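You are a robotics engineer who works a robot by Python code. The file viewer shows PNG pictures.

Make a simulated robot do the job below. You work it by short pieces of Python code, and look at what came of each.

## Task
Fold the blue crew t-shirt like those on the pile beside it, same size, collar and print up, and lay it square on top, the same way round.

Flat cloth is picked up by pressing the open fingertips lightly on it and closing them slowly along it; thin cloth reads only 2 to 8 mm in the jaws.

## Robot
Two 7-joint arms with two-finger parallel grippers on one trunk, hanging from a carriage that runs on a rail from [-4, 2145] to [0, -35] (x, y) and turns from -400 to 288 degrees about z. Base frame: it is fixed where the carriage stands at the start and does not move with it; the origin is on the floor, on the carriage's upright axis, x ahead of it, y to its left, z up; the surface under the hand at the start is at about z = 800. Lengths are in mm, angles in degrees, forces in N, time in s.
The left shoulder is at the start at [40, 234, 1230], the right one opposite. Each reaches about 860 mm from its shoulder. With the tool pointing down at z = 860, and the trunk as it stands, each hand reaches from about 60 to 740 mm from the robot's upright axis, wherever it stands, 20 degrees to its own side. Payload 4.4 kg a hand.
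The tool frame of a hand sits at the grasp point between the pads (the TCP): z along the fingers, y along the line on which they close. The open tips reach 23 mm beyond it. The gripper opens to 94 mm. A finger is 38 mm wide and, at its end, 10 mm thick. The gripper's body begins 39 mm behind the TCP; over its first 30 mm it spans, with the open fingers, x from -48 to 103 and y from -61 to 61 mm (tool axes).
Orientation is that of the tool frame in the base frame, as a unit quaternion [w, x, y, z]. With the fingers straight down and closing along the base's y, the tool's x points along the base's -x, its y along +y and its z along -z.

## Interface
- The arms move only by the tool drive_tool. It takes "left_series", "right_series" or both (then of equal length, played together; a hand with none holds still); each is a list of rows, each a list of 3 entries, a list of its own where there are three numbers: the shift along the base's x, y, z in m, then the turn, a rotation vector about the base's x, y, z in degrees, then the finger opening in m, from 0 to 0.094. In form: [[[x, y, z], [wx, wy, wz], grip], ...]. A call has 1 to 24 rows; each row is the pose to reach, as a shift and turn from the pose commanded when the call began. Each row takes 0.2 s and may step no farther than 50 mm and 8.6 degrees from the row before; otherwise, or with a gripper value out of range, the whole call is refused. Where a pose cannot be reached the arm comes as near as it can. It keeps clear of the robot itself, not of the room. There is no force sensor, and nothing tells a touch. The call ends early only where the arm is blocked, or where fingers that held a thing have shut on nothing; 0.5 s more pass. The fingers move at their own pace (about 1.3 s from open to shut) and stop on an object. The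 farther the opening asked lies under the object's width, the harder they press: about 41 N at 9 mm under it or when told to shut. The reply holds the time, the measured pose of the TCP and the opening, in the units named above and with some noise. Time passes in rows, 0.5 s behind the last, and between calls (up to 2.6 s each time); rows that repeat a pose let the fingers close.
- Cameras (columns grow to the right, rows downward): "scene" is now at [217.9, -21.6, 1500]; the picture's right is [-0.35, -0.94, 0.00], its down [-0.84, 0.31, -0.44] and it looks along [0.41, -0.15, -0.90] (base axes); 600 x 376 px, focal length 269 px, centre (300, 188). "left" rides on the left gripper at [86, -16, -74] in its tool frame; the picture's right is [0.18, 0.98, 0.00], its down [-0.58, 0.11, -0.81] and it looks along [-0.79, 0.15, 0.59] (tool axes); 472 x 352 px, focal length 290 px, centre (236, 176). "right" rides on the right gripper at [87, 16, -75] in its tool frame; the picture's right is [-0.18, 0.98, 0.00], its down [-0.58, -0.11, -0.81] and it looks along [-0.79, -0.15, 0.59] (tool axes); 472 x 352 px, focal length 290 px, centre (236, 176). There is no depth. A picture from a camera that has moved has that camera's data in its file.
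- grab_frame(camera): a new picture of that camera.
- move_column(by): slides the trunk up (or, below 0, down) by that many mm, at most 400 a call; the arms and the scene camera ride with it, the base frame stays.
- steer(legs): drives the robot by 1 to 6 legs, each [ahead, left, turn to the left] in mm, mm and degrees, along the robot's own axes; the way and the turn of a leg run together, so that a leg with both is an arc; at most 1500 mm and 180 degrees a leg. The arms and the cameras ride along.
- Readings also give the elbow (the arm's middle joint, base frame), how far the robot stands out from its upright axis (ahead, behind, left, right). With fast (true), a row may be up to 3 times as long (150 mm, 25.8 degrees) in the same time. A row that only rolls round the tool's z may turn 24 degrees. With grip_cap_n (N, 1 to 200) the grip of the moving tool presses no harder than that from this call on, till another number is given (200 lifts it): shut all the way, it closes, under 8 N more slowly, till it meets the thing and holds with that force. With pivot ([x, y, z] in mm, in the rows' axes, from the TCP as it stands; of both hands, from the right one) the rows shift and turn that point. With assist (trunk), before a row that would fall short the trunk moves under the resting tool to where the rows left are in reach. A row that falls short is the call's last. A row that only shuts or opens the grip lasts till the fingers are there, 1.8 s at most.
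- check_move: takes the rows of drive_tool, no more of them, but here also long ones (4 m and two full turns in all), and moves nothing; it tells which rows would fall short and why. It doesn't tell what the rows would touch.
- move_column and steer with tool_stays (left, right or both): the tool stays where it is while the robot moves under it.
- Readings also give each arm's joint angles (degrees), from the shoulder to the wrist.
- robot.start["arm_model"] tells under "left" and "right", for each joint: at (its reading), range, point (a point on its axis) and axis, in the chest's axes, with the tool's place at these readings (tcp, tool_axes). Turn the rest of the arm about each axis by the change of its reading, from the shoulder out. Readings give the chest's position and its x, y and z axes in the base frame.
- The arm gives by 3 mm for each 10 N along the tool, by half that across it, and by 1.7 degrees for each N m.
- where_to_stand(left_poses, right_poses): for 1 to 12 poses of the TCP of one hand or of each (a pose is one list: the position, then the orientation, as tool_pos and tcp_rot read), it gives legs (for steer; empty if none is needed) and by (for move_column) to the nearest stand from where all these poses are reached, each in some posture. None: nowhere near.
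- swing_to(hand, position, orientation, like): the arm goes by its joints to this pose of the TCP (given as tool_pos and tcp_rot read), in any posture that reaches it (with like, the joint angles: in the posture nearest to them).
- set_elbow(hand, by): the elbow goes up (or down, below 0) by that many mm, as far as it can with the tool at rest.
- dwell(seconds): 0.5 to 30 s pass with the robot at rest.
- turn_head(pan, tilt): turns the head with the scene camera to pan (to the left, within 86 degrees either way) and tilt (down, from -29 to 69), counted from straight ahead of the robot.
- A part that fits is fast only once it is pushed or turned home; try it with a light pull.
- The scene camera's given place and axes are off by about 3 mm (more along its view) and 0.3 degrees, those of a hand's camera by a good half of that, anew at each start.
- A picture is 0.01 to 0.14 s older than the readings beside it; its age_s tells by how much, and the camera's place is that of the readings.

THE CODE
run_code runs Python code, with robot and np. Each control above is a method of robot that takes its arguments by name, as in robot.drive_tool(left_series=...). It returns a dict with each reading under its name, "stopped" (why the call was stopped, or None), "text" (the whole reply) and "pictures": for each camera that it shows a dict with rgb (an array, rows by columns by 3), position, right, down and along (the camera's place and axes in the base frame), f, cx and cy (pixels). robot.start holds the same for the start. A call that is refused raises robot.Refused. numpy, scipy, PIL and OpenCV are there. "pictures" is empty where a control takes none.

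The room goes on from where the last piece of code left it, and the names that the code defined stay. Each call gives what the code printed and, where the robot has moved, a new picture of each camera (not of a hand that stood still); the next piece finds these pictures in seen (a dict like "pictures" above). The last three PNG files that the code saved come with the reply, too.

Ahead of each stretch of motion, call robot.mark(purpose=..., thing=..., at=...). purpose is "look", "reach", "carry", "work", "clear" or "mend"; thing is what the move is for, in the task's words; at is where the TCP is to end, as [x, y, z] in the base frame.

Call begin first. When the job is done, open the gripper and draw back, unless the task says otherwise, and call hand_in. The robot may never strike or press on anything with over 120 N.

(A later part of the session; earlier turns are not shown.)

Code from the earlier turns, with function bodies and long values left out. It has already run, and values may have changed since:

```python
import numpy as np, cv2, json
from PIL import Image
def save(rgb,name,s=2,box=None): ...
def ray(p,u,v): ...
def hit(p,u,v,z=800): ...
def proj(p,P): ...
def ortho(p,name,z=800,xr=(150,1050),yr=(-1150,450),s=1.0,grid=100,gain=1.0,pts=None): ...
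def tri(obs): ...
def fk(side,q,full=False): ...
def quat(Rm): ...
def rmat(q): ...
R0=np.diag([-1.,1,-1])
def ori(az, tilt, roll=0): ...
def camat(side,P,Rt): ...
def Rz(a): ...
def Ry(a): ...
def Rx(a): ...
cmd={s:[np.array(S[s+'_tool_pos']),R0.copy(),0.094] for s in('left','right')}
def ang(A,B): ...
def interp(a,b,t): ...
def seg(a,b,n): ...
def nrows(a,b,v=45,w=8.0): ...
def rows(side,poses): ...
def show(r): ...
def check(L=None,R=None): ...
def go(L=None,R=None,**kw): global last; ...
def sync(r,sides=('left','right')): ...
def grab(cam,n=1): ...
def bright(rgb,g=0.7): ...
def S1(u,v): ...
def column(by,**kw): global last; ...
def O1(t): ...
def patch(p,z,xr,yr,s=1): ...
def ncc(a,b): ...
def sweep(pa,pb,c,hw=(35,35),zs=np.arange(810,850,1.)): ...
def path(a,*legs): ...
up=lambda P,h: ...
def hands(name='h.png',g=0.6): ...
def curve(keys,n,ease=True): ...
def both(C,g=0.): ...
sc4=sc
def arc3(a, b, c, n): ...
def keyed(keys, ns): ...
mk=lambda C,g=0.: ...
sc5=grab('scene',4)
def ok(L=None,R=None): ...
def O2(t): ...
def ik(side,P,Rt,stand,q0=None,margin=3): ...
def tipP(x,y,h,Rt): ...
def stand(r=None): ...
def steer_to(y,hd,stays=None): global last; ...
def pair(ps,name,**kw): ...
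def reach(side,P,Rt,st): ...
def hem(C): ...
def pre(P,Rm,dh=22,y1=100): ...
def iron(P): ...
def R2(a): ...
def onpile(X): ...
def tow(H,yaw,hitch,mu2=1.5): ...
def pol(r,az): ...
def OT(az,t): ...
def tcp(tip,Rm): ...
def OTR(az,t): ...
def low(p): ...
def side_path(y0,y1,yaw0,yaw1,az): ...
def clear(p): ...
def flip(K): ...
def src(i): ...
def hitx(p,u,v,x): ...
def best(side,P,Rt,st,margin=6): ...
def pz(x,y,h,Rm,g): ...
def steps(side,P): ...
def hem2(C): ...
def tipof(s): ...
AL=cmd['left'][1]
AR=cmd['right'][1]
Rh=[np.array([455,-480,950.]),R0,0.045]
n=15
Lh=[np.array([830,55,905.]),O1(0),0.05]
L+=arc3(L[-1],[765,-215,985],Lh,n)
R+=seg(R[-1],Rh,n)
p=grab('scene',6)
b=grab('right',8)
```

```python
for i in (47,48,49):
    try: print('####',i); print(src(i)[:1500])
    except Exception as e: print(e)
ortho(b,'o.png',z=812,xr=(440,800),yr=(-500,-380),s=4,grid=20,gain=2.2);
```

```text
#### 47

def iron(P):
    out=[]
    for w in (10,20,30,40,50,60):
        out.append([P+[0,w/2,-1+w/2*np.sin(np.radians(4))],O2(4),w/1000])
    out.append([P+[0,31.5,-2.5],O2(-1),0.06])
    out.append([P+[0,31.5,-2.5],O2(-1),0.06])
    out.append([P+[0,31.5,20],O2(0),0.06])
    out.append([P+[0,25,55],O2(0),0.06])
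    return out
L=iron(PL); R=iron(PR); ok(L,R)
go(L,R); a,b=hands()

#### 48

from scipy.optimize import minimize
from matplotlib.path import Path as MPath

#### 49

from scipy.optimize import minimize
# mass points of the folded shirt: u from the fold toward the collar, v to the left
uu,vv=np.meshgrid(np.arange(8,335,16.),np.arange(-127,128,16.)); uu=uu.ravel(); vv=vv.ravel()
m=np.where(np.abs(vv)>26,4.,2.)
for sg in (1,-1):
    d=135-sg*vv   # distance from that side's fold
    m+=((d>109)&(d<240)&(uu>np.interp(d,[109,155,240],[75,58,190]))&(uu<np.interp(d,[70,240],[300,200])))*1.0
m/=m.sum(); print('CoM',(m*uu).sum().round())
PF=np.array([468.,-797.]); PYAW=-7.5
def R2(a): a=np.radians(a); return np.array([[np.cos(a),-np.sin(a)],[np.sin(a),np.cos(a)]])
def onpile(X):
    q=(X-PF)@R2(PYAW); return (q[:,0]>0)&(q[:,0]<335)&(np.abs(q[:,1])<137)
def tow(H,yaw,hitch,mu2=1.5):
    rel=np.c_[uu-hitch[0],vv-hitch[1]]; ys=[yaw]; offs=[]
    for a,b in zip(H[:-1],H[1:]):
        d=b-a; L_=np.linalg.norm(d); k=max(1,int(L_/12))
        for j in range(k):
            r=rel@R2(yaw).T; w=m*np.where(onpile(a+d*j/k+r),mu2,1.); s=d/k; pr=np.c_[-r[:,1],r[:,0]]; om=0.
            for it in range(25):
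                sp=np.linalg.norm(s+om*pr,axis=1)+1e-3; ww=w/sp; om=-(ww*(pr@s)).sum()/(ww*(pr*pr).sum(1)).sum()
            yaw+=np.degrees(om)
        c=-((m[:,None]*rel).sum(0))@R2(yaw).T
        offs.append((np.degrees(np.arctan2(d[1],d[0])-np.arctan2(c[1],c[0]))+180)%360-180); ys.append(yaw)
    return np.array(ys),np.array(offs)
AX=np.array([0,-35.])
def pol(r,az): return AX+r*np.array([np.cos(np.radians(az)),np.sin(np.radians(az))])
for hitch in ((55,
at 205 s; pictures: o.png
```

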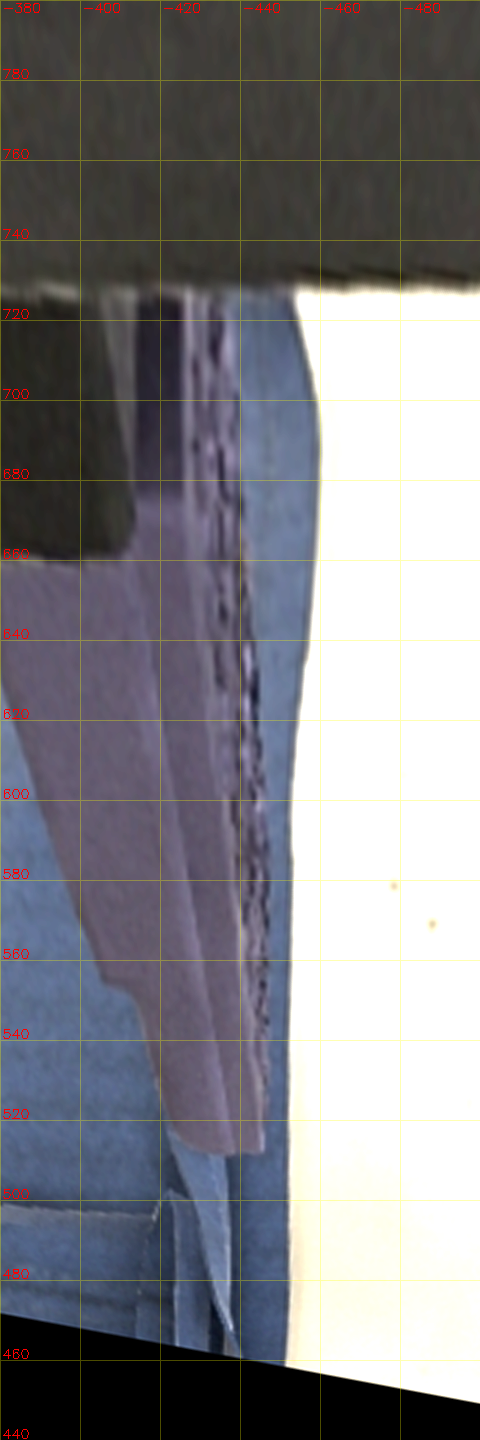

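```python
def iron2(P,Rm,d,ws=(12,22,32,42,52,62),tl=3):
    # one finger pins at P, the other sweeps along the unit vector d
    d=np.array(d,float); return [[P+d*w/2+[0,0,w/2*np.sin(np.radians(tl))],Rm,w/1000] for w in ws]
GL=np.array([864,54,822.5]); PR=np.array([466,-398,826.8]); OR_=O2(-3)
L=arc3(cmd['left'],[862,54,885],[up(GL,10),O1(0),0.038],5)+path([up(GL,10),O1(0),0.038],([GL,O1(0),0.038],2))
for q in L: q[2]=0.038
R=arc3(cmd['right'],[464,-400,925],[up(PR,14),OR_,0.],5)+path([up(PR,14),OR_,0.],([PR,OR_,0.],2))
for q in R: q[2]=0.
L+=[[GL,O1(0),0.038]]+[[up(GL,0.5),O1(0),g] for g in(0.031,0.025,0.019,0.013,0.,0.)]
R+=[[PR,OR_,0.]]+iron2(PR,OR_,[0,-1,0])
E=R[-1][0]
L+=[[up(GL,0.5),O1(0),0.]]*3
R+=[[E,OR_,0.062],[up(E,18),OR_,0.062],[E+[5,5,55],OR_,0.062]]
print(steps('left',L),steps('right',R)); ok(L,R)
robot.mark(purpose='mend',thing='blue crew t-shirt',at=[float(v) for v in GL])
go(L,R); a,b=hands(); p=grab('scene',4); save(bright(p['rgb'],0.5),'s.png',8,box=(260,65,420,195))
```

```text
(np.float64(19.8), np.float64(0.0)) (np.float64(37.7), np.float64(0.6))
every row is in reach
left [865.2, 53.9, 825.6] err [ 1.2 -0.1  2.6] rot err 0.4 grip 3.5 q [76.5, 72.3, -87.0, 50.4, 93.0, -79.5, -60.3] elb [569.0, 185.0, 1043.0]
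right [471.9, -423.0, 884.7] err [0.9 1.  1.3] rot err 0.2 grip 61.8 q [89.0, -11.4, -94.3, 48.1, 89.1, -86.8, 7.9] elb [145.0, -427.0, 1066.0]
t 209.1 stopped None base [-0.6, -32.8, -52.0] chest [0.7, -31.6, 1074.7]
at 209 s; pictures: scene, right, left, h.png, s.png
```

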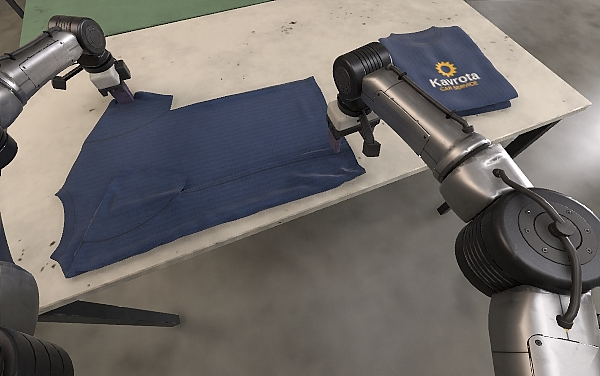

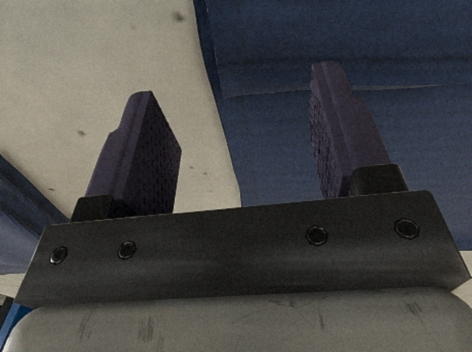

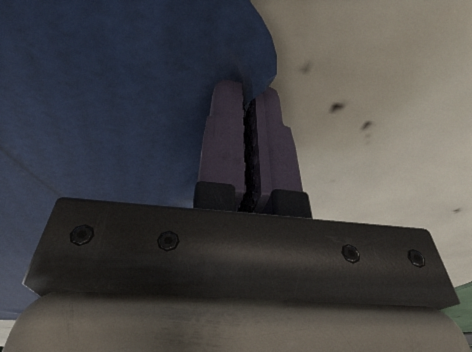

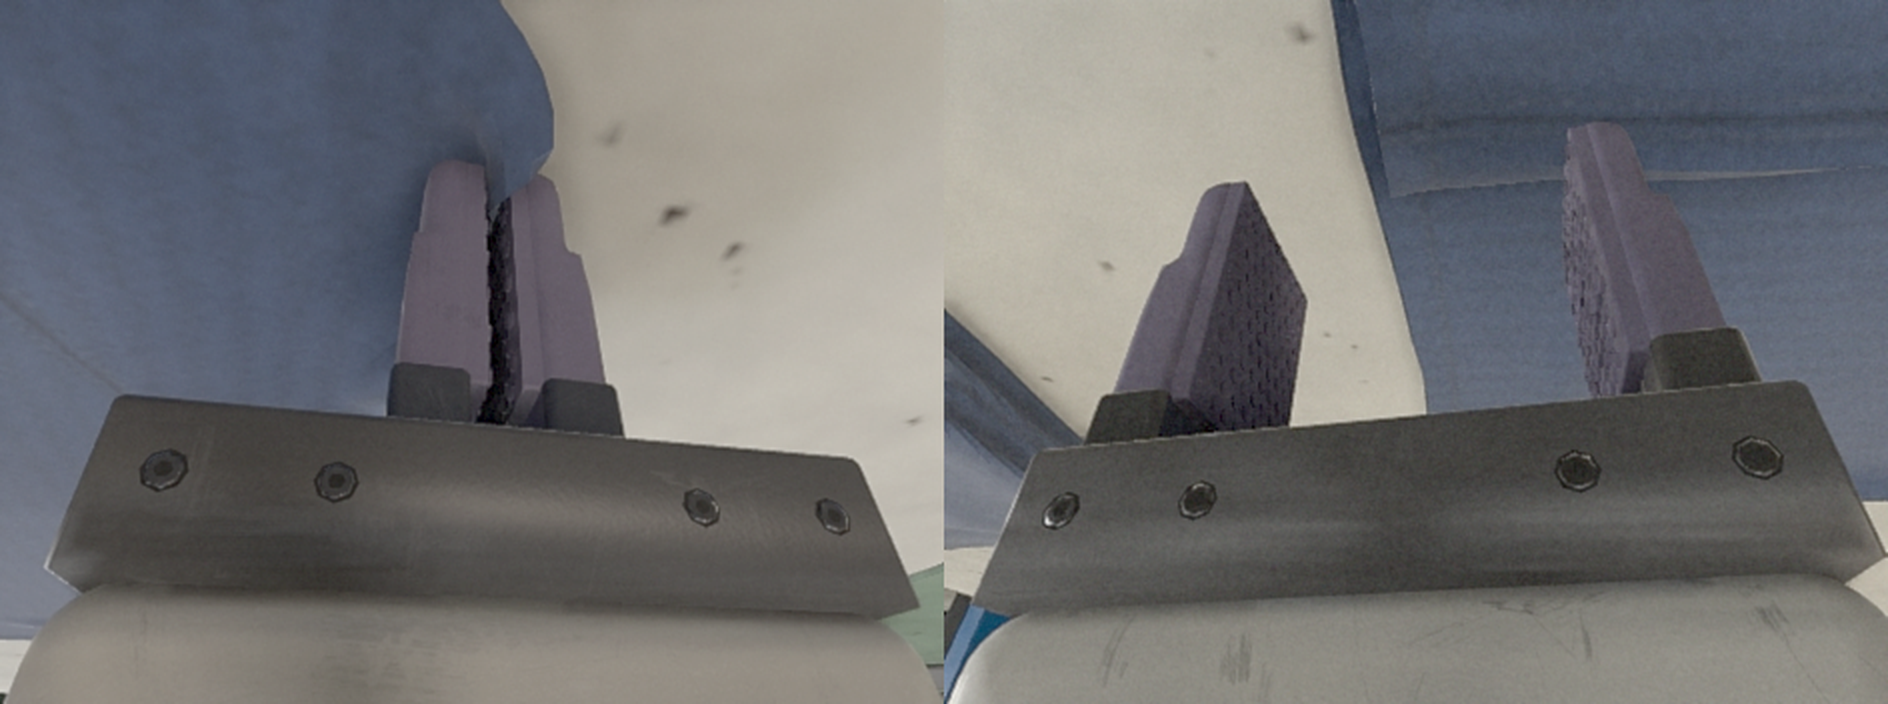

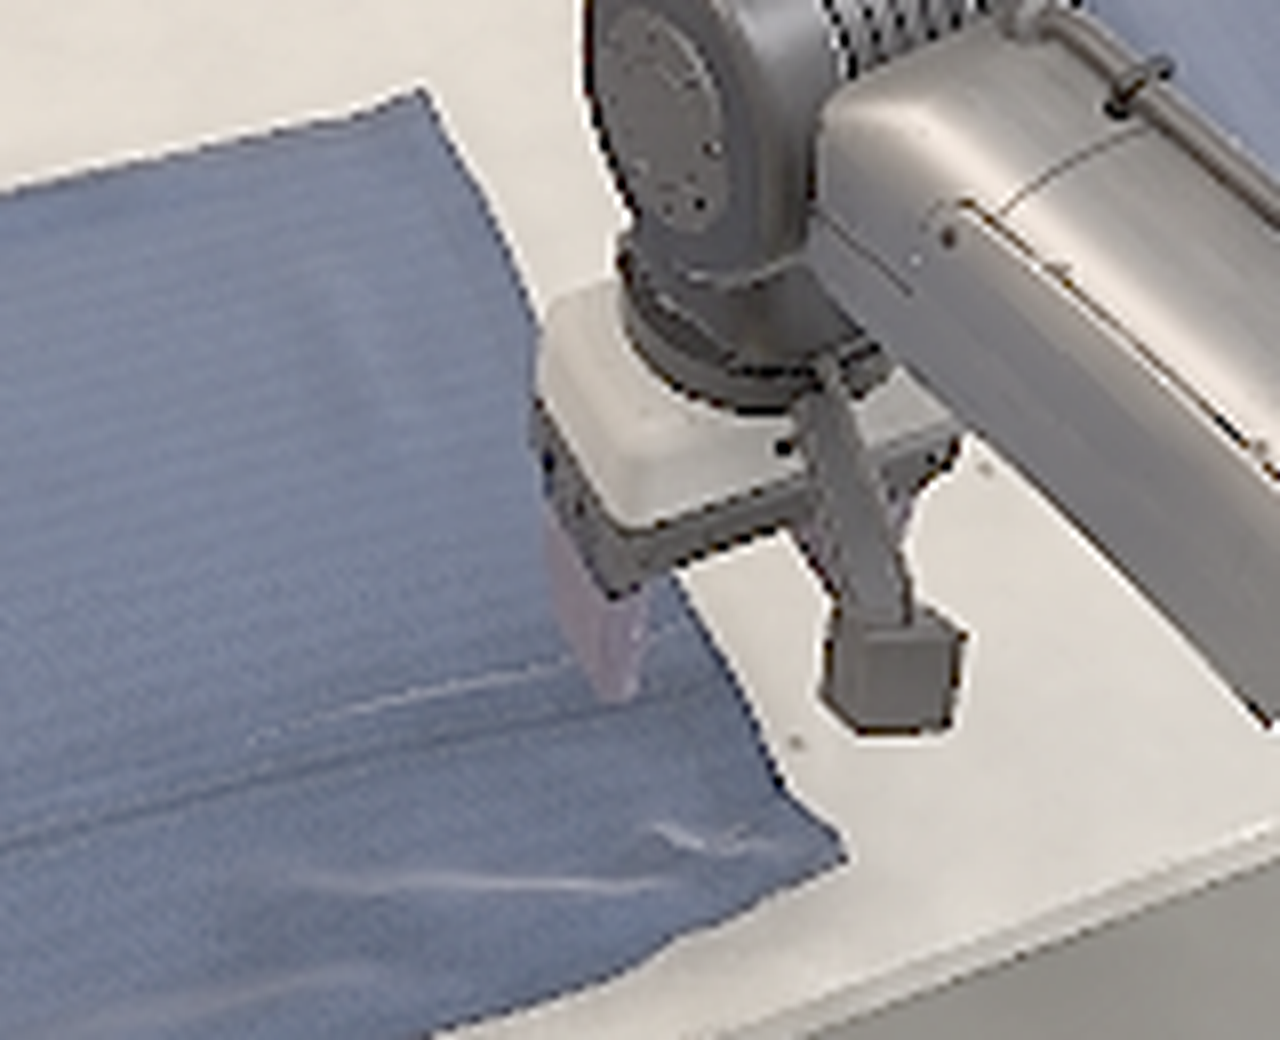

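```python
ortho(p,'o.png',z=804,xr=(340,920),yr=(-500,330),s=2.0,grid=50,gain=1.7);
for hd in(8,12,16):
    for P,Rm in((tcp((745,54,935),O1(35)),O1(35)),(tcp((720,54,960),O1(30)),O1(30)),(tcp((500,54,830),O1(40)),O1(40))):
        e,q=ik('left',P,Rm,(-35,hd,1075),[80,10,-80,60,70,-70,-20]); print(hd,'L',np.round(P),round(e,1),np.round(q))
    for P,Rm in(([742,-425,823],OTR(0,0)),([742,-425,823],OTR(0,4)),(tcp((600,-425,815),OTR(0,40)),OTR(0,40))):
        e,q=ik('right',P,Rm,(-35,hd,1075),[80,40,-80,60,80,-80,-20]); print(hd,'R',np.round(P),round(e,1),np.round(q))
```

```text
8 L [732.  54. 954.] 0.0 [ 90.   4. -87.  55.  63. -67. -43.]
8 L [708.  54. 980.] 0.0 [ 92.   6. -85.  59.  67. -75. -43.]
8 L [485.  54. 848.] 0.0 [ 76.  25. -93. 118.  35. -86.  -2.]
8 R [ 742 -425  823] 0.0 [ 80.  34. -81.  27.  83. -84. -89.]
8 R [ 742 -425  823] 0.0 [ 79.  39. -81.  37.  83. -80. -84.]
8 R [ 585. -425.  833.] 0.0 [ 70.  78. -86. 110.  47. -49. -33.]
12 L [732.  54. 954.] 0.0 [ 90.  -3. -86.  48.  64. -66. -47.]
12 L [708.  54. 980.] 0.0 [ 92.  -1. -84.  53.  68. -73. -47.]
12 L [485.  54. 848.] 0.0 [ 77.  20. -93. 115.  35. -84.  -4.]
12 R [ 742 -425  823] 0.0 [ 78.  44. -81.  39.  84. -84. -84.]
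12 R [ 742 -425  823] 0.0 [ 78.  47. -81.  45.  83. -80. -80.]
12 R [ 585. -425.  833.] 0.0 [ 69.  85. -88. 112.  46. -47. -31.]
16 L [732.  54. 954.] 0.0 [ 89. -11. -85.  39.  65. -64. -52.]
16 L [708.  54. 980.] 0.0 [ 92.  -8. -84.  45.  69. -72. -51.]
16 L [485.  54. 848.] 0.0 [ 77.  16. -94. 112.  36. -82.  -6.]
16 R [ 742 -425  823] 0.0 [ 77.  52. -80.  46.  85. -84. -80.]
16 R [ 742 -425  823] 0.0 [ 76.  55. -80.  52.  84. -80. -78.]
16 R [ 585. -425.  833.] 0.0 [ 70.  91. -91. 114.  45. -45. -29.]
at 209 s; pictures: o.png
```

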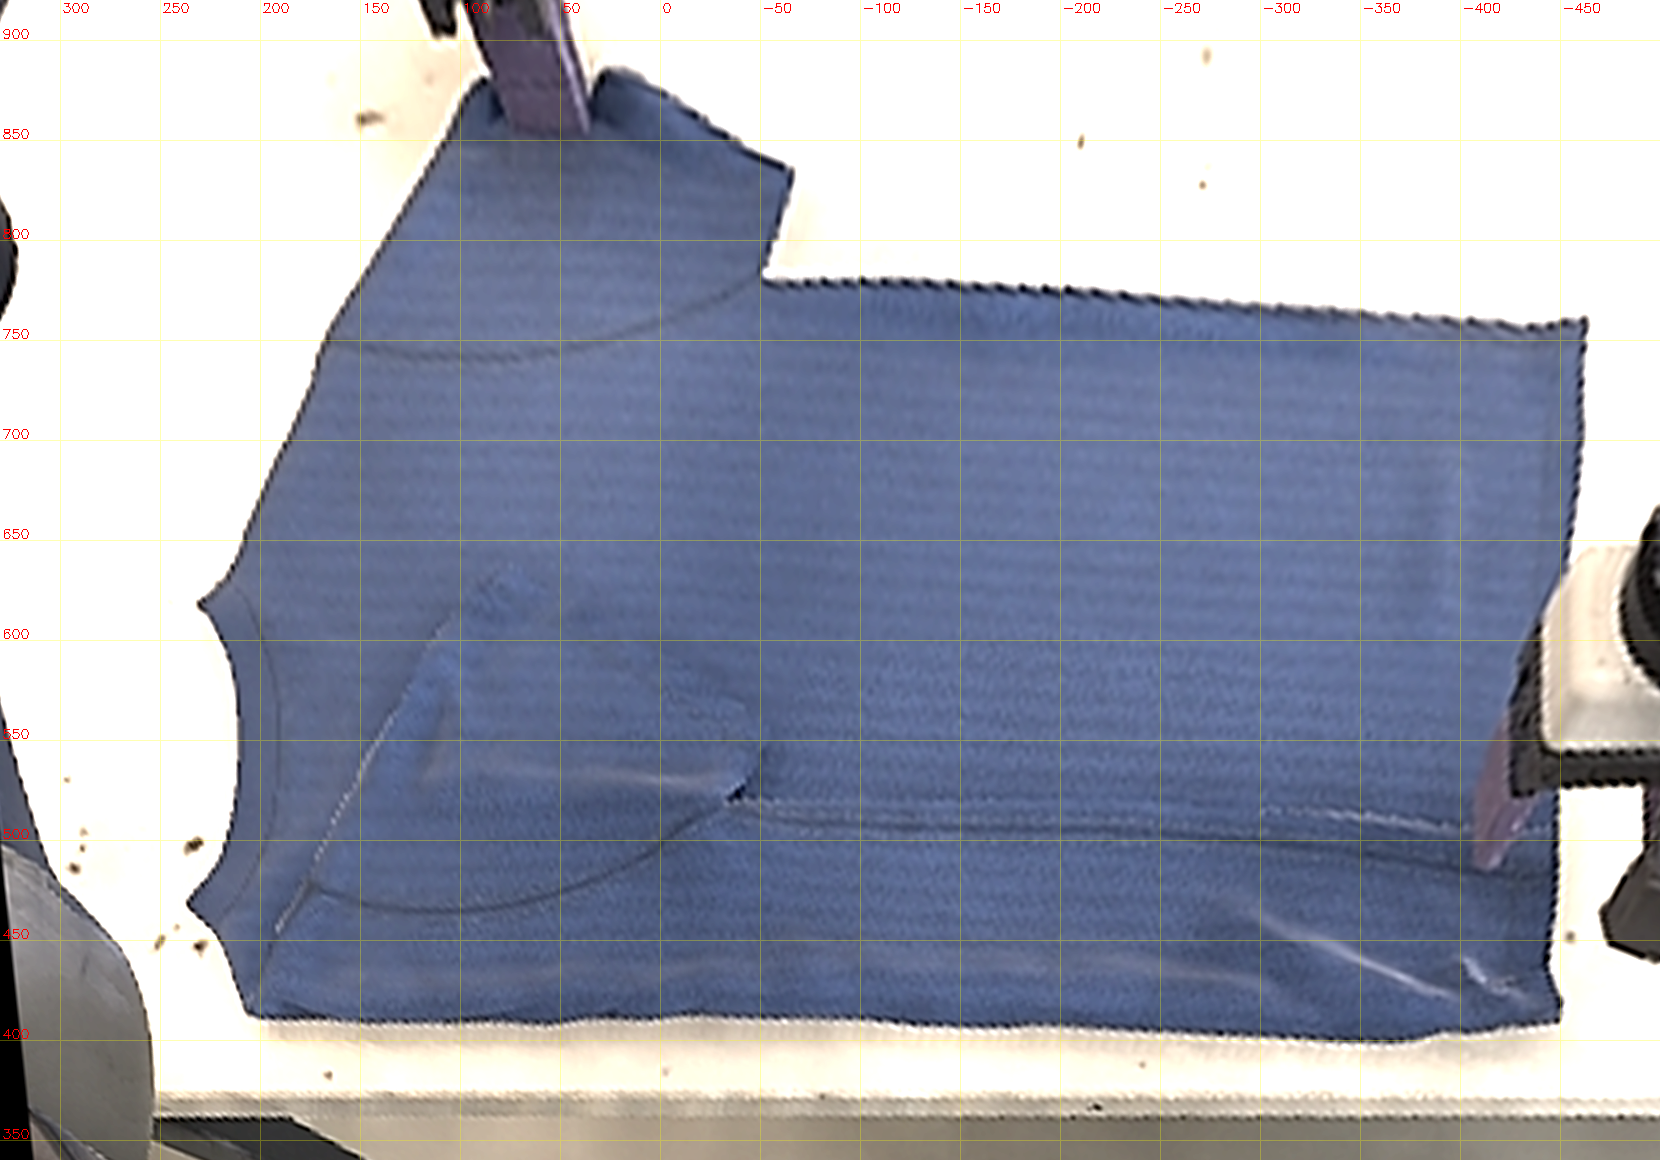

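```python
CL=keyed([(864,54,0,0),(852,54,45,8),(810,54,108,22),(745,54,152,35)],[2,2,2])
L=[[tipP(x,y,h,O1(t)),O1(t),0.] for x,y,h,t in CL]
R=seg(cmd['right'],[np.array([478,-428,900.]),Rz(42)@R0,0.04],6)
print(steps('left',L),steps('right',R)); ok(L,R)
robot.mark(purpose='mend',thing='blue crew t-shirt',at=[742,-430,823])
go(L,R)
steer_to(-35,11,'both')
last=robot.turn_head(pan=-22,tilt=60)
Ra=[np.array([738,-432,850.]),OTR(0,0),0.04]
R=arc3(cmd['right'],[680,-430,905],Ra,8); print(steps('right',R)); ok(None,R)
go(None,R)
a,b=hands(); p=grab('scene',4); ortho(p,'o.png',z=804,xr=(340,920),yr=(-500,330),s=2.0,grid=50,gain=1.7);
ortho(b,'r.png',z=803,xr=(660,800),yr=(-490,-300),s=5,grid=20,gain=2.2);
```

```text
(np.float64(42.1), np.float64(7.4)) (np.float64(3.1), np.float64(7.0))
every row is in reach
left [731.7, 54.4, 973.0] err [-0.1  0.4  0.2] rot err 0.1 grip 3.4 q [83.1, 100.3, -79.0, 114.8, 60.5, -79.7, -21.2] elb [482.0, 340.0, 1085.0]
right [477.8, -427.1, 900.7] err [-0.2  0.9  0.7] rot err 0.1 grip 39.7 q [89.0, -13.0, -90.5, 42.8, 89.4, -89.2, -38.1] elb [151.0, -418.0, 1068.0]
t 210.8 stopped None base [-0.6, -32.8, -52.0] chest [-0.1, -31.3, 1074.7]
left [730.9, 61.1, 972.4] err [-0.9  7.1 -0.4] rot err 0.6 grip 3.2 q [88.9, -1.4, -81.2, 49.5, 60.5, -69.2, -47.3] elb [367.0, 240.0, 1074.0]
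right [481.1, -423.2, 900.4] err [3.1 4.8 0.4] rot err 0.7 grip 39.7 q [89.4, 86.7, -91.8, 115.0, 89.0, -87.7, -2.9] elb [211.0, -608.0, 1075.0]
t 220.0 stopped None base [0.2, -33.2, 11.4] chest [-0.2, -31.9, 1076.6]
stand [-2.0000e-01 -3.1900e+01  1.1500e+01  1.0766e+03]
(np.float64(47.6), np.float64(5.9))
every row is in reach
left [731.2, 61.5, 972.6] err [0.3 0.4 0.2] rot err 0.2 grip 3.2 q [89.0, -1.4, -81.2, 49.5, 60.5, -69.2, -47.3] elb [367.0, 240.0, 1074.0]
right [738.5, -431.3, 850.1] err [0.5 0.7 0.1] rot err 0.2 grip 39.7 q [84.0, 45.0, -90.1, 39.7, 90.6, -84.1, -84.0] elb [413.0, -435.0, 1046.0]
t 223.6 stopped None base [0.2, -33.2, 11.4] chest [0.1, -31.5, 1076.1]
at 224 s; pictures: scene, right, left, h.png, o.png, r.png
```

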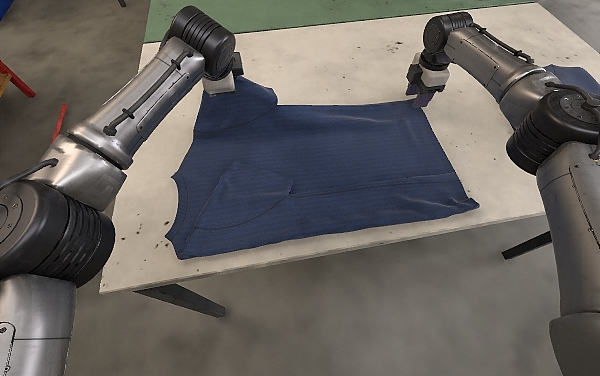

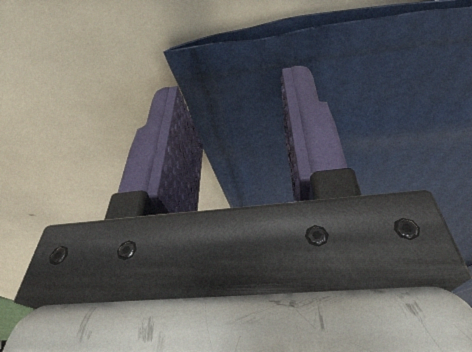

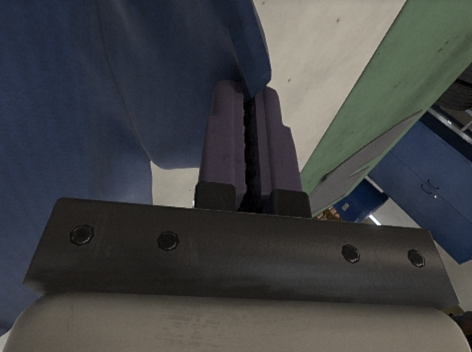

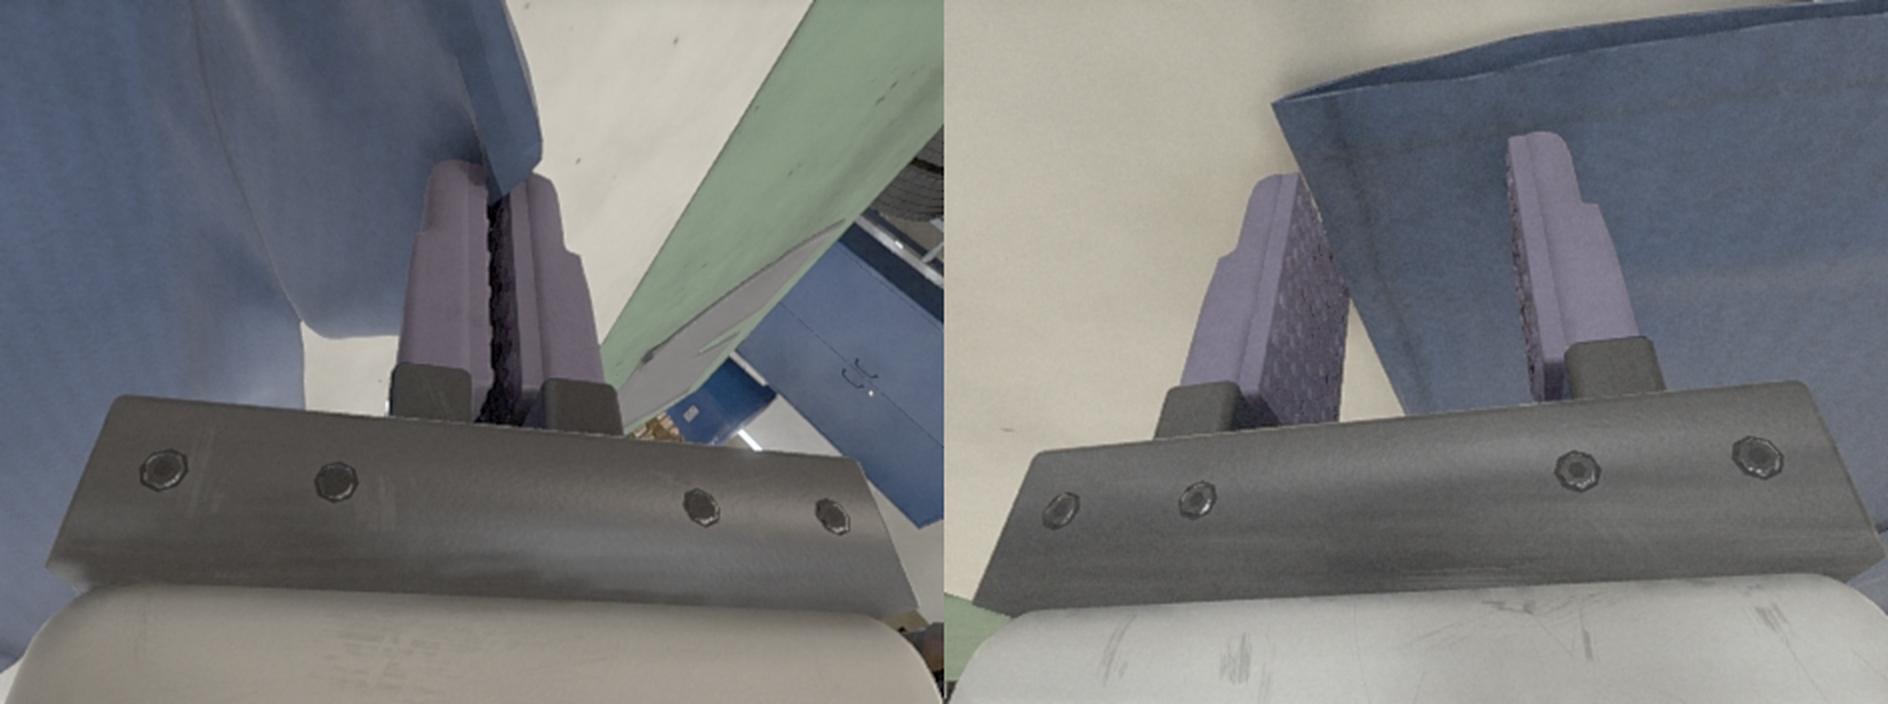

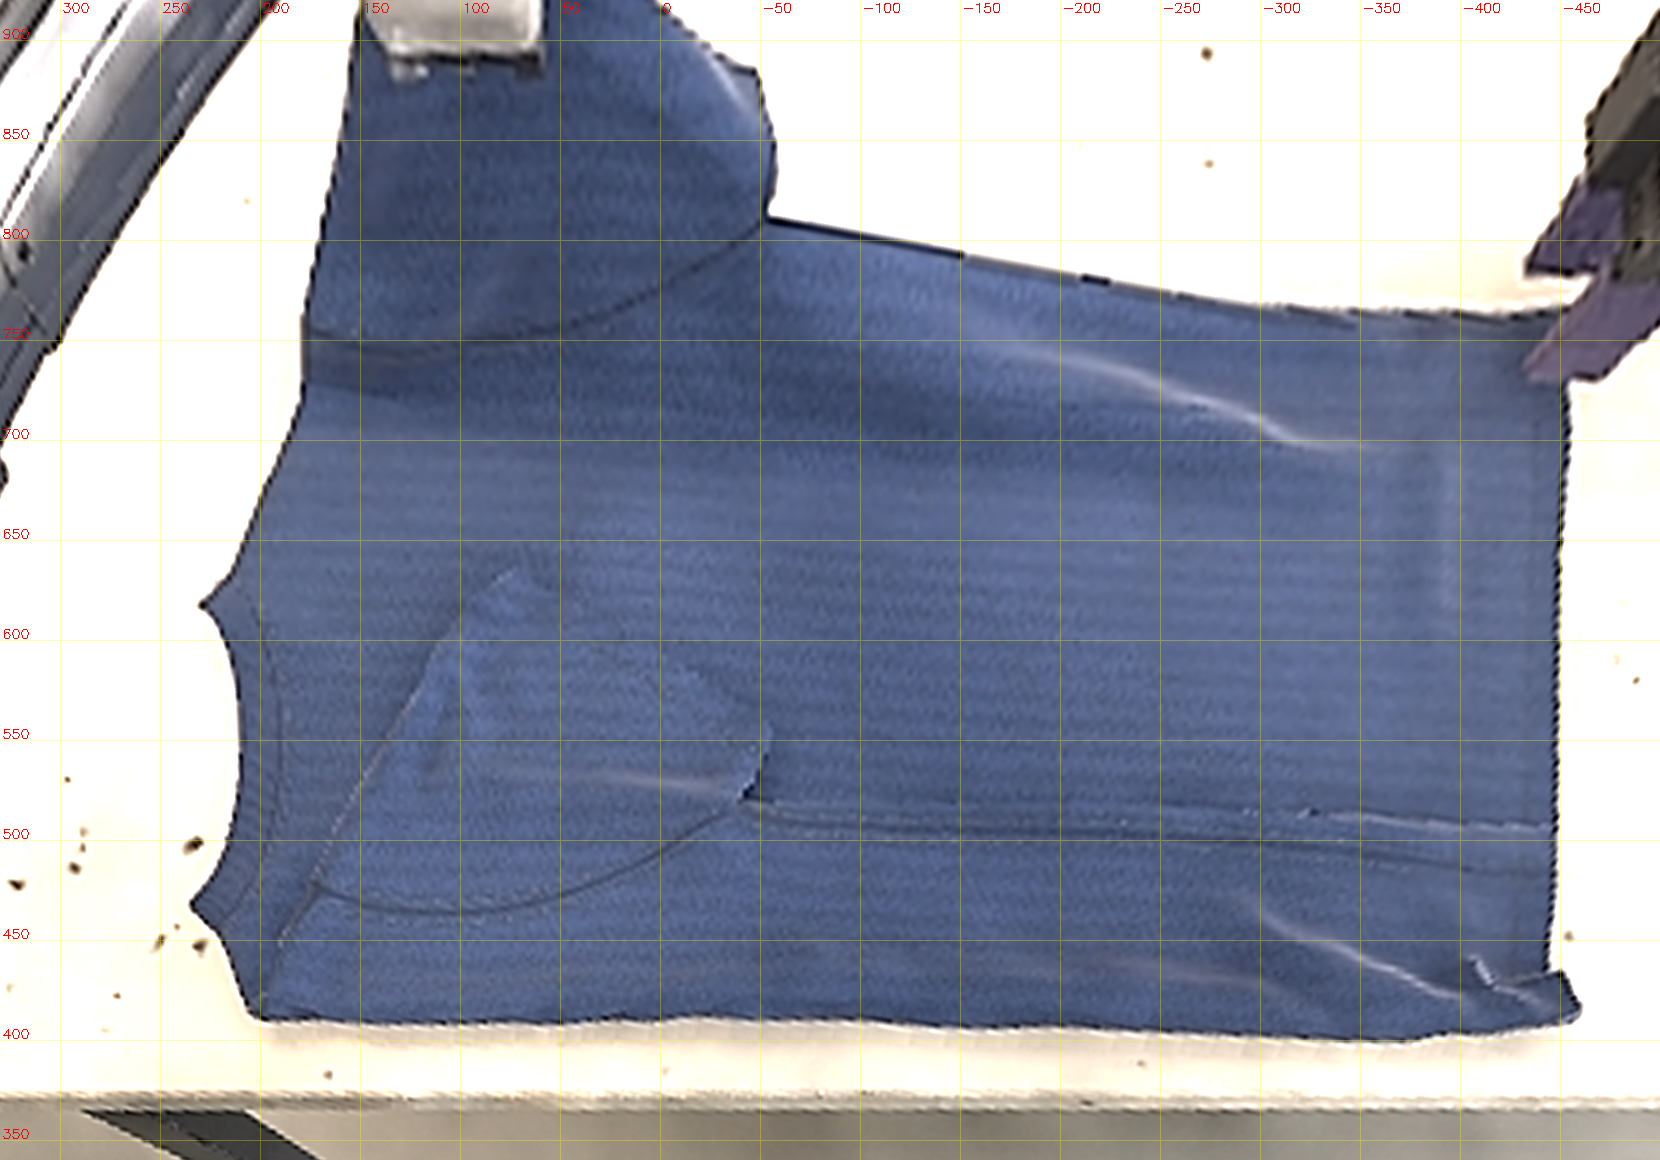

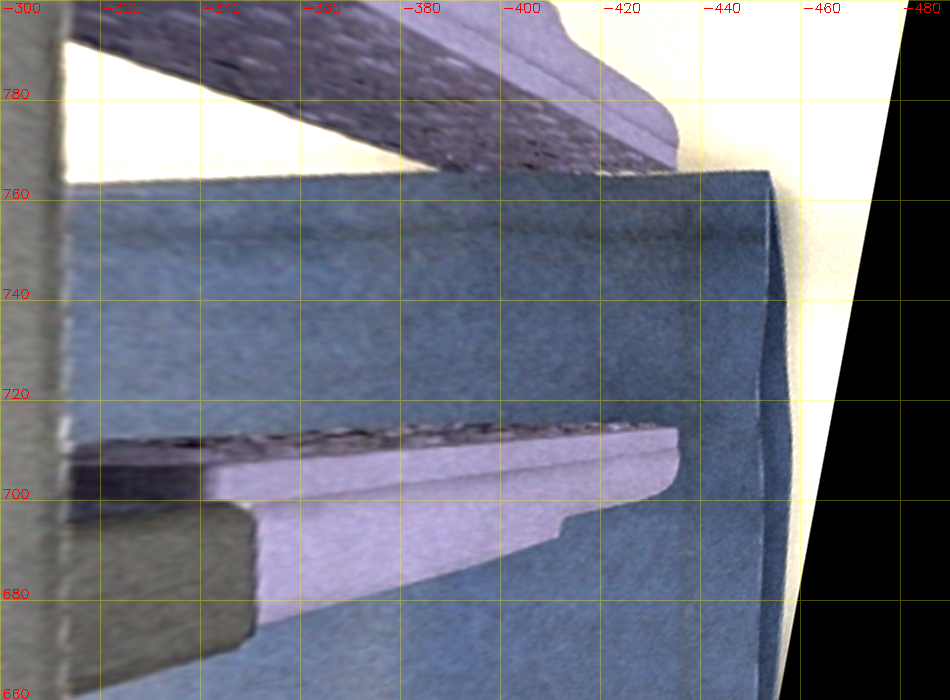

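```python
OR_=OTR(0,-2); GR=np.array([749.5,-432,823.4])
R=path(cmd['right'],([up(GR,7),OR_,0.037],2),([GR,OR_,0.037],2))
for q in R: q[2]=0.037
R+=[[GR+[-d,0,0.04*d],OR_,g] for g,d in zip([0.031,0.025,0.019,0.013,0.0,0.0],[0,3,6,9,12,14])]
ok(None,R)
go(None,R); b=grab('right',2); save(bright(b['rgb'],0.6),'r.png',2)
```

```text
every row is in reach
left [731.4, 60.9, 972.7] err [ 0.5 -0.2  0.3] rot err 0.0 grip 3.2 q [89.0, -1.4, -81.1, 49.5, 60.5, -69.2, -47.3] elb [367.0, 240.0, 1074.0]
right [736.2, -432.4, 826.4] err [ 0.7 -0.4  2.4] rot err 0.4 grip 4.6 q [81.4, 43.2, -89.1, 36.0, 90.6, -84.0, -85.6] elb [417.0, -425.0, 1033.0]
t 226.6 stopped None base [0.2, -33.2, 11.4] chest [0.3, -32.1, 1076.1]
at 227 s; pictures: scene, right, r.png
```

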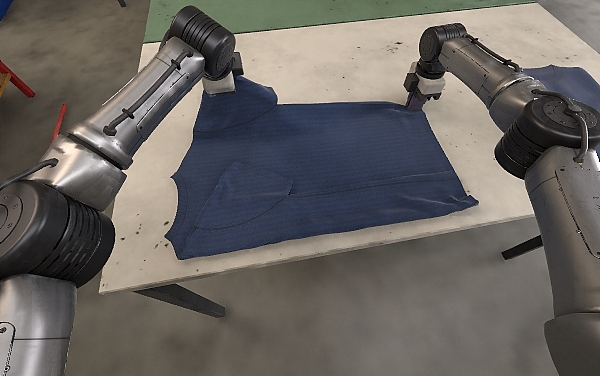

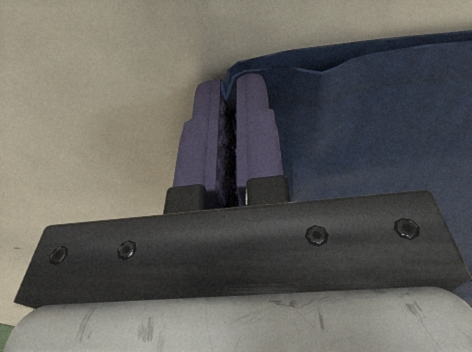

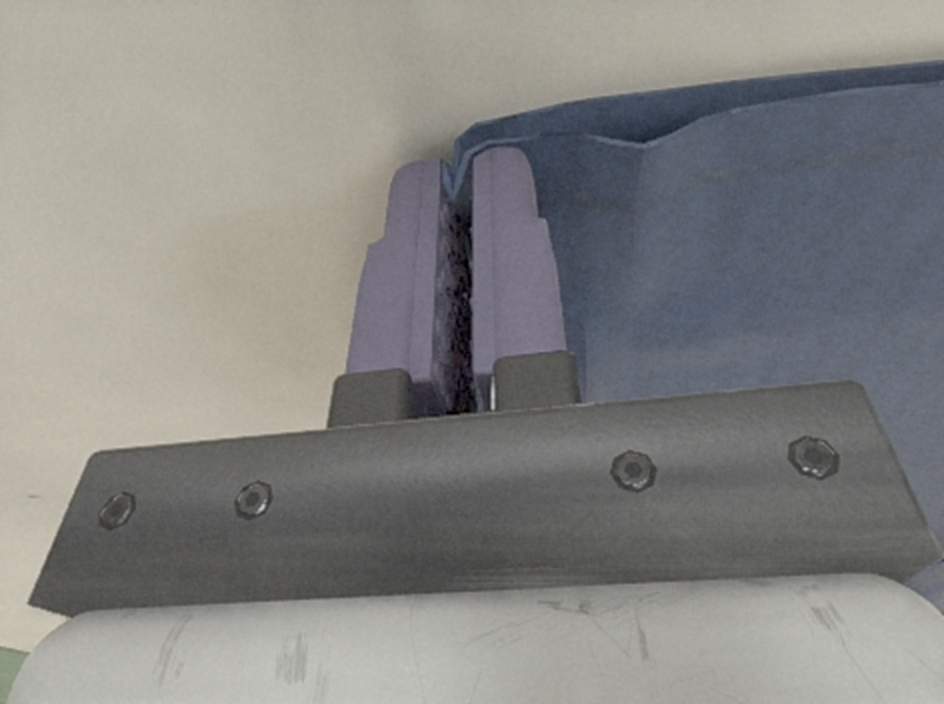

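```python
tl=tipof('left'); ns=[2,2,3,3,2]
CL=keyed([(tl[0],tl[1],tl[2]-802,35),(728,59,160,35),(680,58,170,36),(590,57,138,38),(530,57,66,41),(513,57,20,42)],ns)
CR=keyed([(735,-432,1,-2),(724,-433,28,8),(676,-434,54,20),(640,-434,46,32),(622,-434,26,40),(616,-434,13,43)],ns)
L=[[tipP(x,y,h,O1(t)),O1(t),0.] for x,y,h,t in CL]; R=[[tipP(x,y,h,OTR(0,t)),OTR(0,t),0.] for x,y,h,t in CR]
print(steps('left',L),steps('right',R)); ok(L,R)
robot.mark(purpose='mend',thing='blue crew t-shirt',at=[float(v) for v in R[-1][0]])
go(L,R); a,b=hands(); p=grab('scene',4); ortho(p,'o.png',z=808,xr=(340,800),yr=(-500,330),s=2.2,grid=50,gain=1.7);
```

```text
(np.float64(34.6), np.float64(1.1)) (np.float64(29.5), np.float64(6.1))
every row is in reach
left [498.1, 56.9, 839.4] err [ 0.5 -0.1  0.3] rot err 0.1 grip 3.2 q [75.5, 20.4, -93.9, 113.2, 32.0, -82.7, -4.0] elb [315.0, 374.0, 984.0]
right [600.7, -433.7, 831.8] err [ 0.4  0.3 -0. ] rot err 0.4 grip 4.5 q [74.2, 83.3, -93.8, 108.7, 43.9, -42.9, -30.2] elb [229.0, -600.0, 1054.0]
t 230.3 stopped None base [0.2, -33.2, 11.4] chest [0.2, -31.9, 1076.6]
at 230 s; pictures: scene, right, left, h.png, o.png
```

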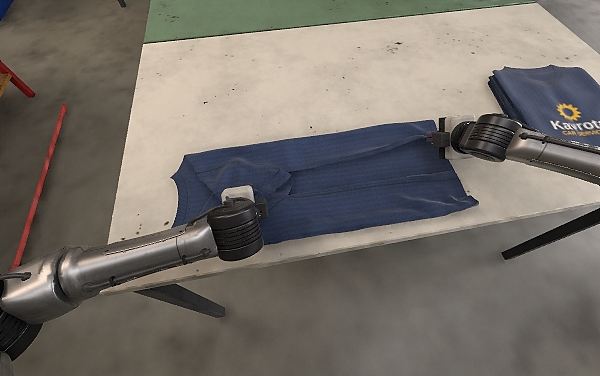

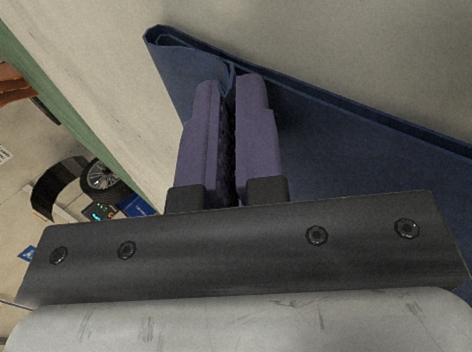

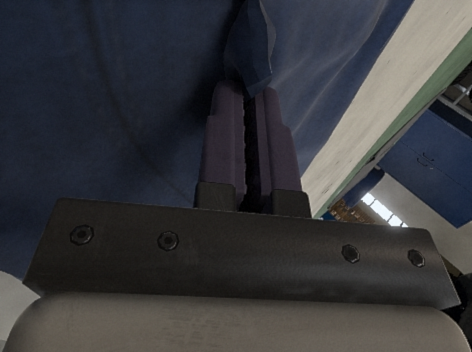

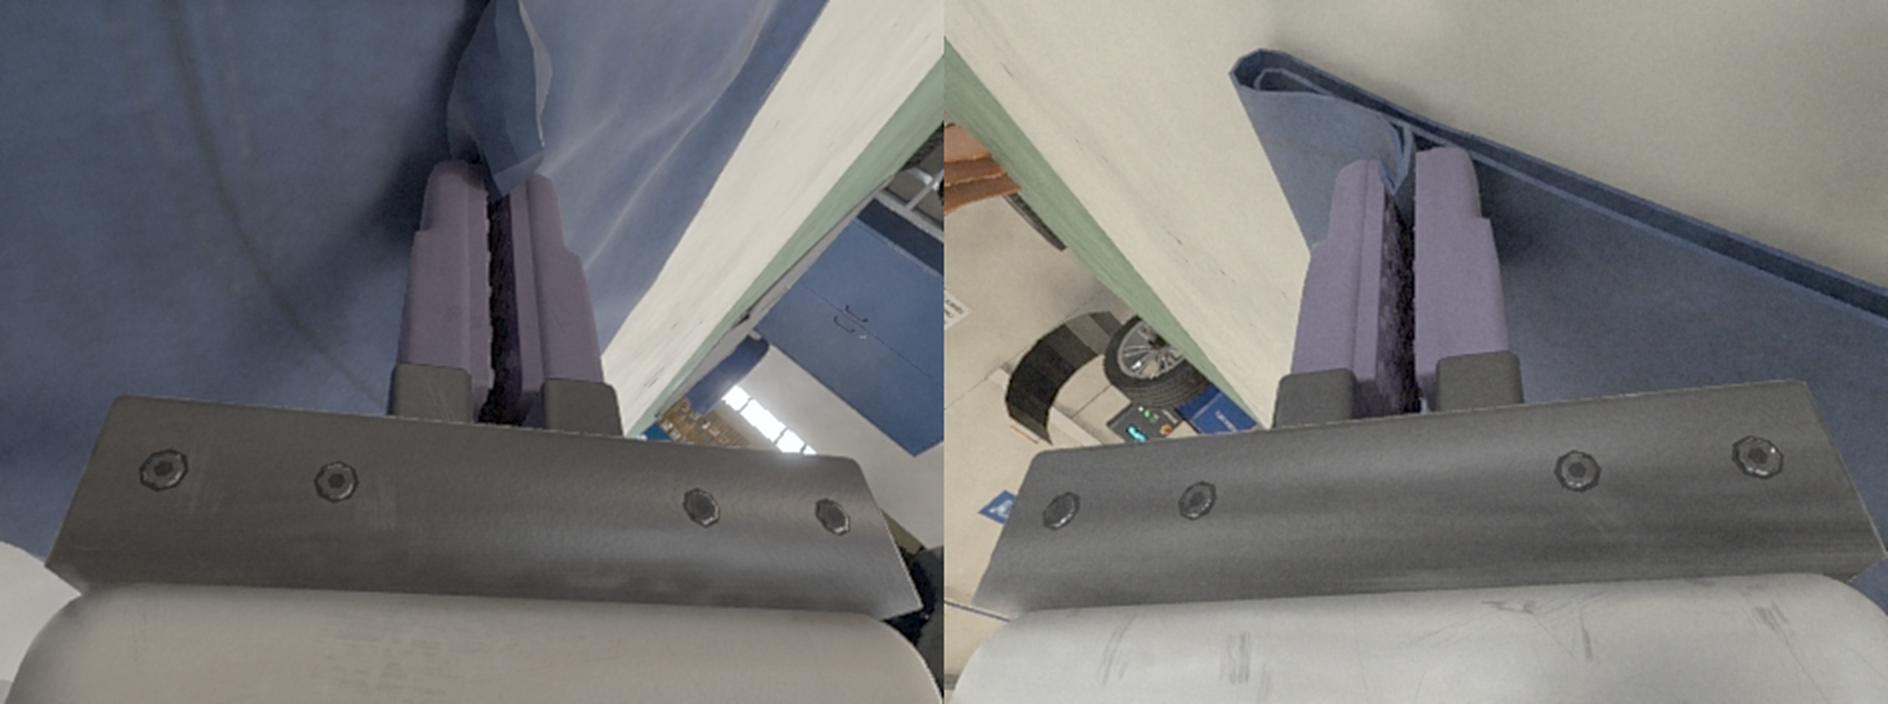

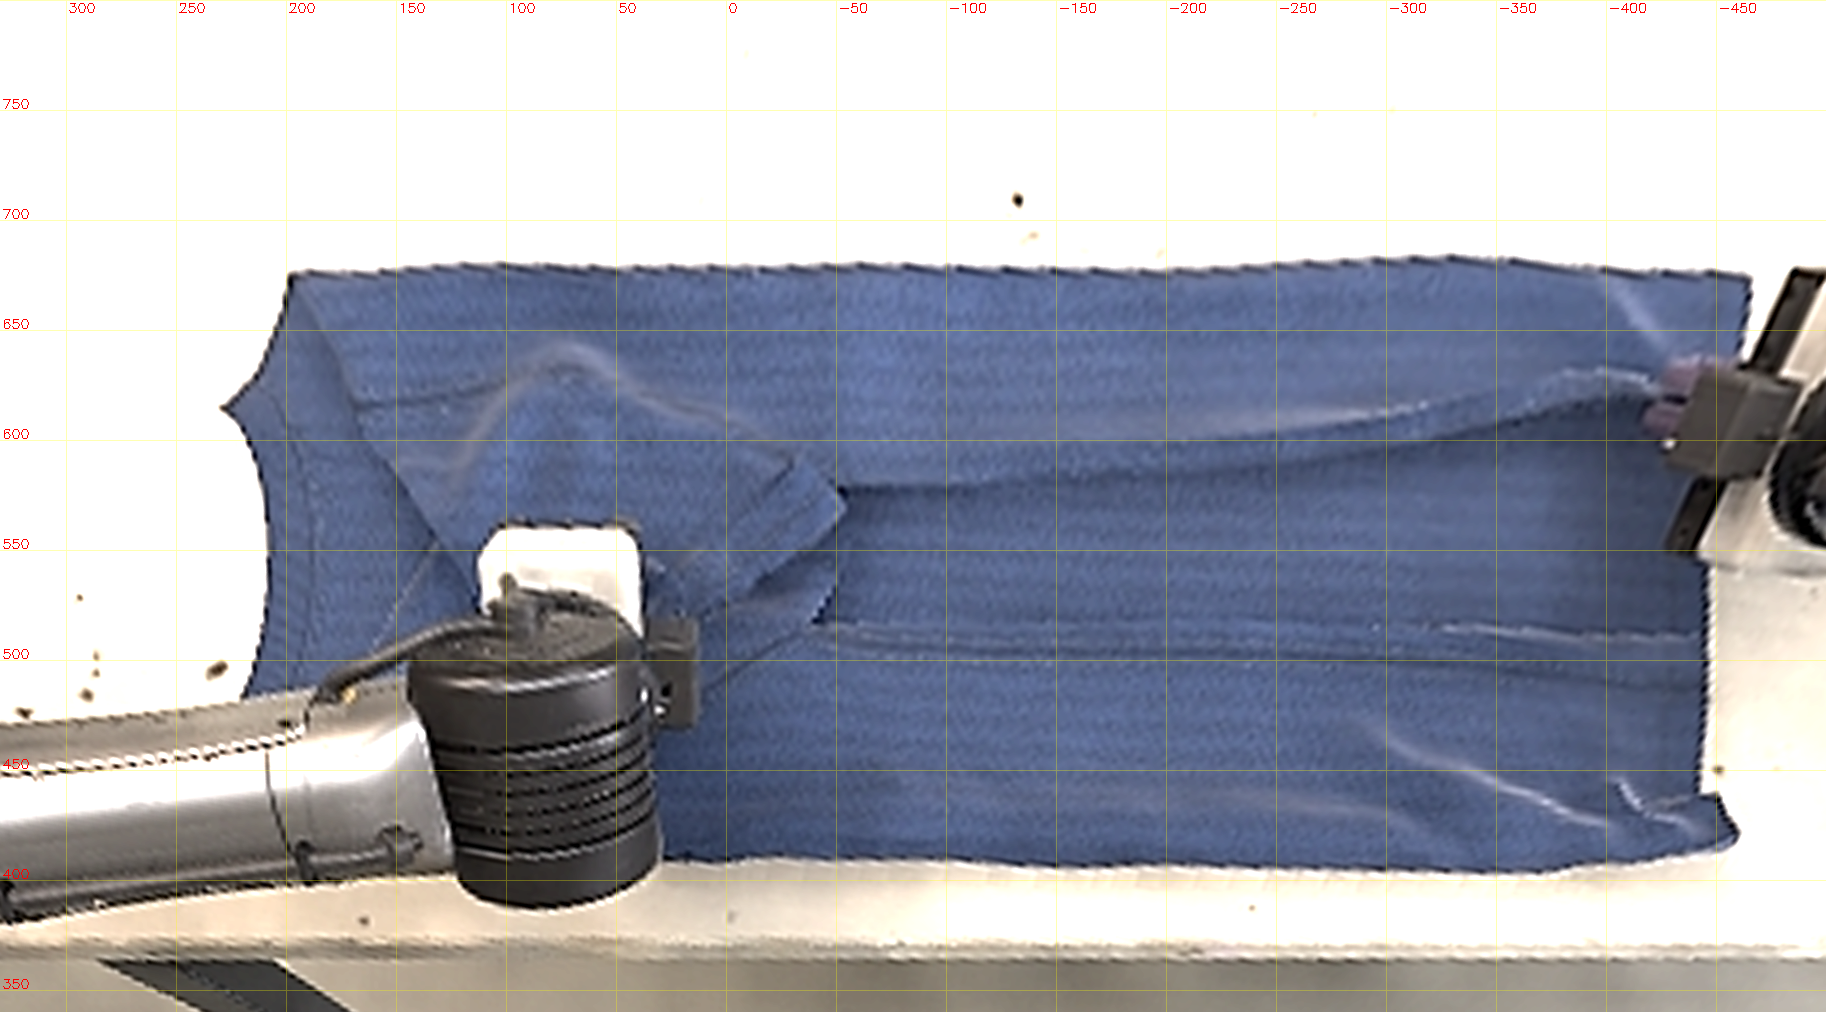

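```python
def pl(x,y,h,t,g): return [tipP(x,y,h,O1(t)),O1(t),g]
def pr(x,y,h,t,g): return [tipP(x,y,h,OTR(0,t)),OTR(0,t),g]
L=[pl(511,57,22,42,0.),pl(509,57,23,42,0.02),pl(495,57,22,42,0.02),pl(478,57,23,42,0.02),pl(468,58,40,36,0.02),pl(470,62,70,28,0.02)]
R=[pr(614,-434,15,43,0.),pr(612,-434,16,43,0.018),pr(598,-434,15,43,0.018),pr(580,-434,15,43,0.018),pr(568,-434,32,36,0.018),pr(562,-436,60,28,0.018)]
L+=arc3(L[-1],[490,100,950],[np.array([560,190,940.]),Rz(-15)@O1(0),0.03],5)
R+=arc3(R[-1],[545,-440,925],[np.array([525,-450,920.]),Rz(-12)@OTR(0,0),0.03],5)
print(steps('left',L),steps('right',R)); ok(L,R)
robot.mark(purpose='clear',thing='blue crew t-shirt',at=[float(v) for v in R[-1][0]])
go(L,R); a,b=hands(); p=grab('scene',5); ortho(p,'o.png',z=806,xr=(340,800),yr=(-500,330),s=2.2,grid=50,gain=1.7);
```

```text
(np.float64(43.0), np.float64(8.0)) (np.float64(29.9), np.float64(8.0))
every row is in reach
left [560.0, 189.7, 939.9] err [ 0.  -0.3 -0.1] rot err 0.0 grip 30.2 q [86.4, 24.5, -80.2, 82.6, 85.7, -97.9, -58.9] elb [314.0, 400.0, 1060.0]
right [526.0, -450.0, 920.3] err [1.  0.  0.3] rot err 0.3 grip 30.6 q [83.4, 82.8, -81.7, 104.0, 89.5, -91.8, -45.6] elb [235.0, -599.0, 1072.0]
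t 233.8 stopped None base [0.2, -33.2, 11.4] chest [-0.0, -32.0, 1076.5]
at 234 s; pictures: scene, right, left, h.png, o.png
```

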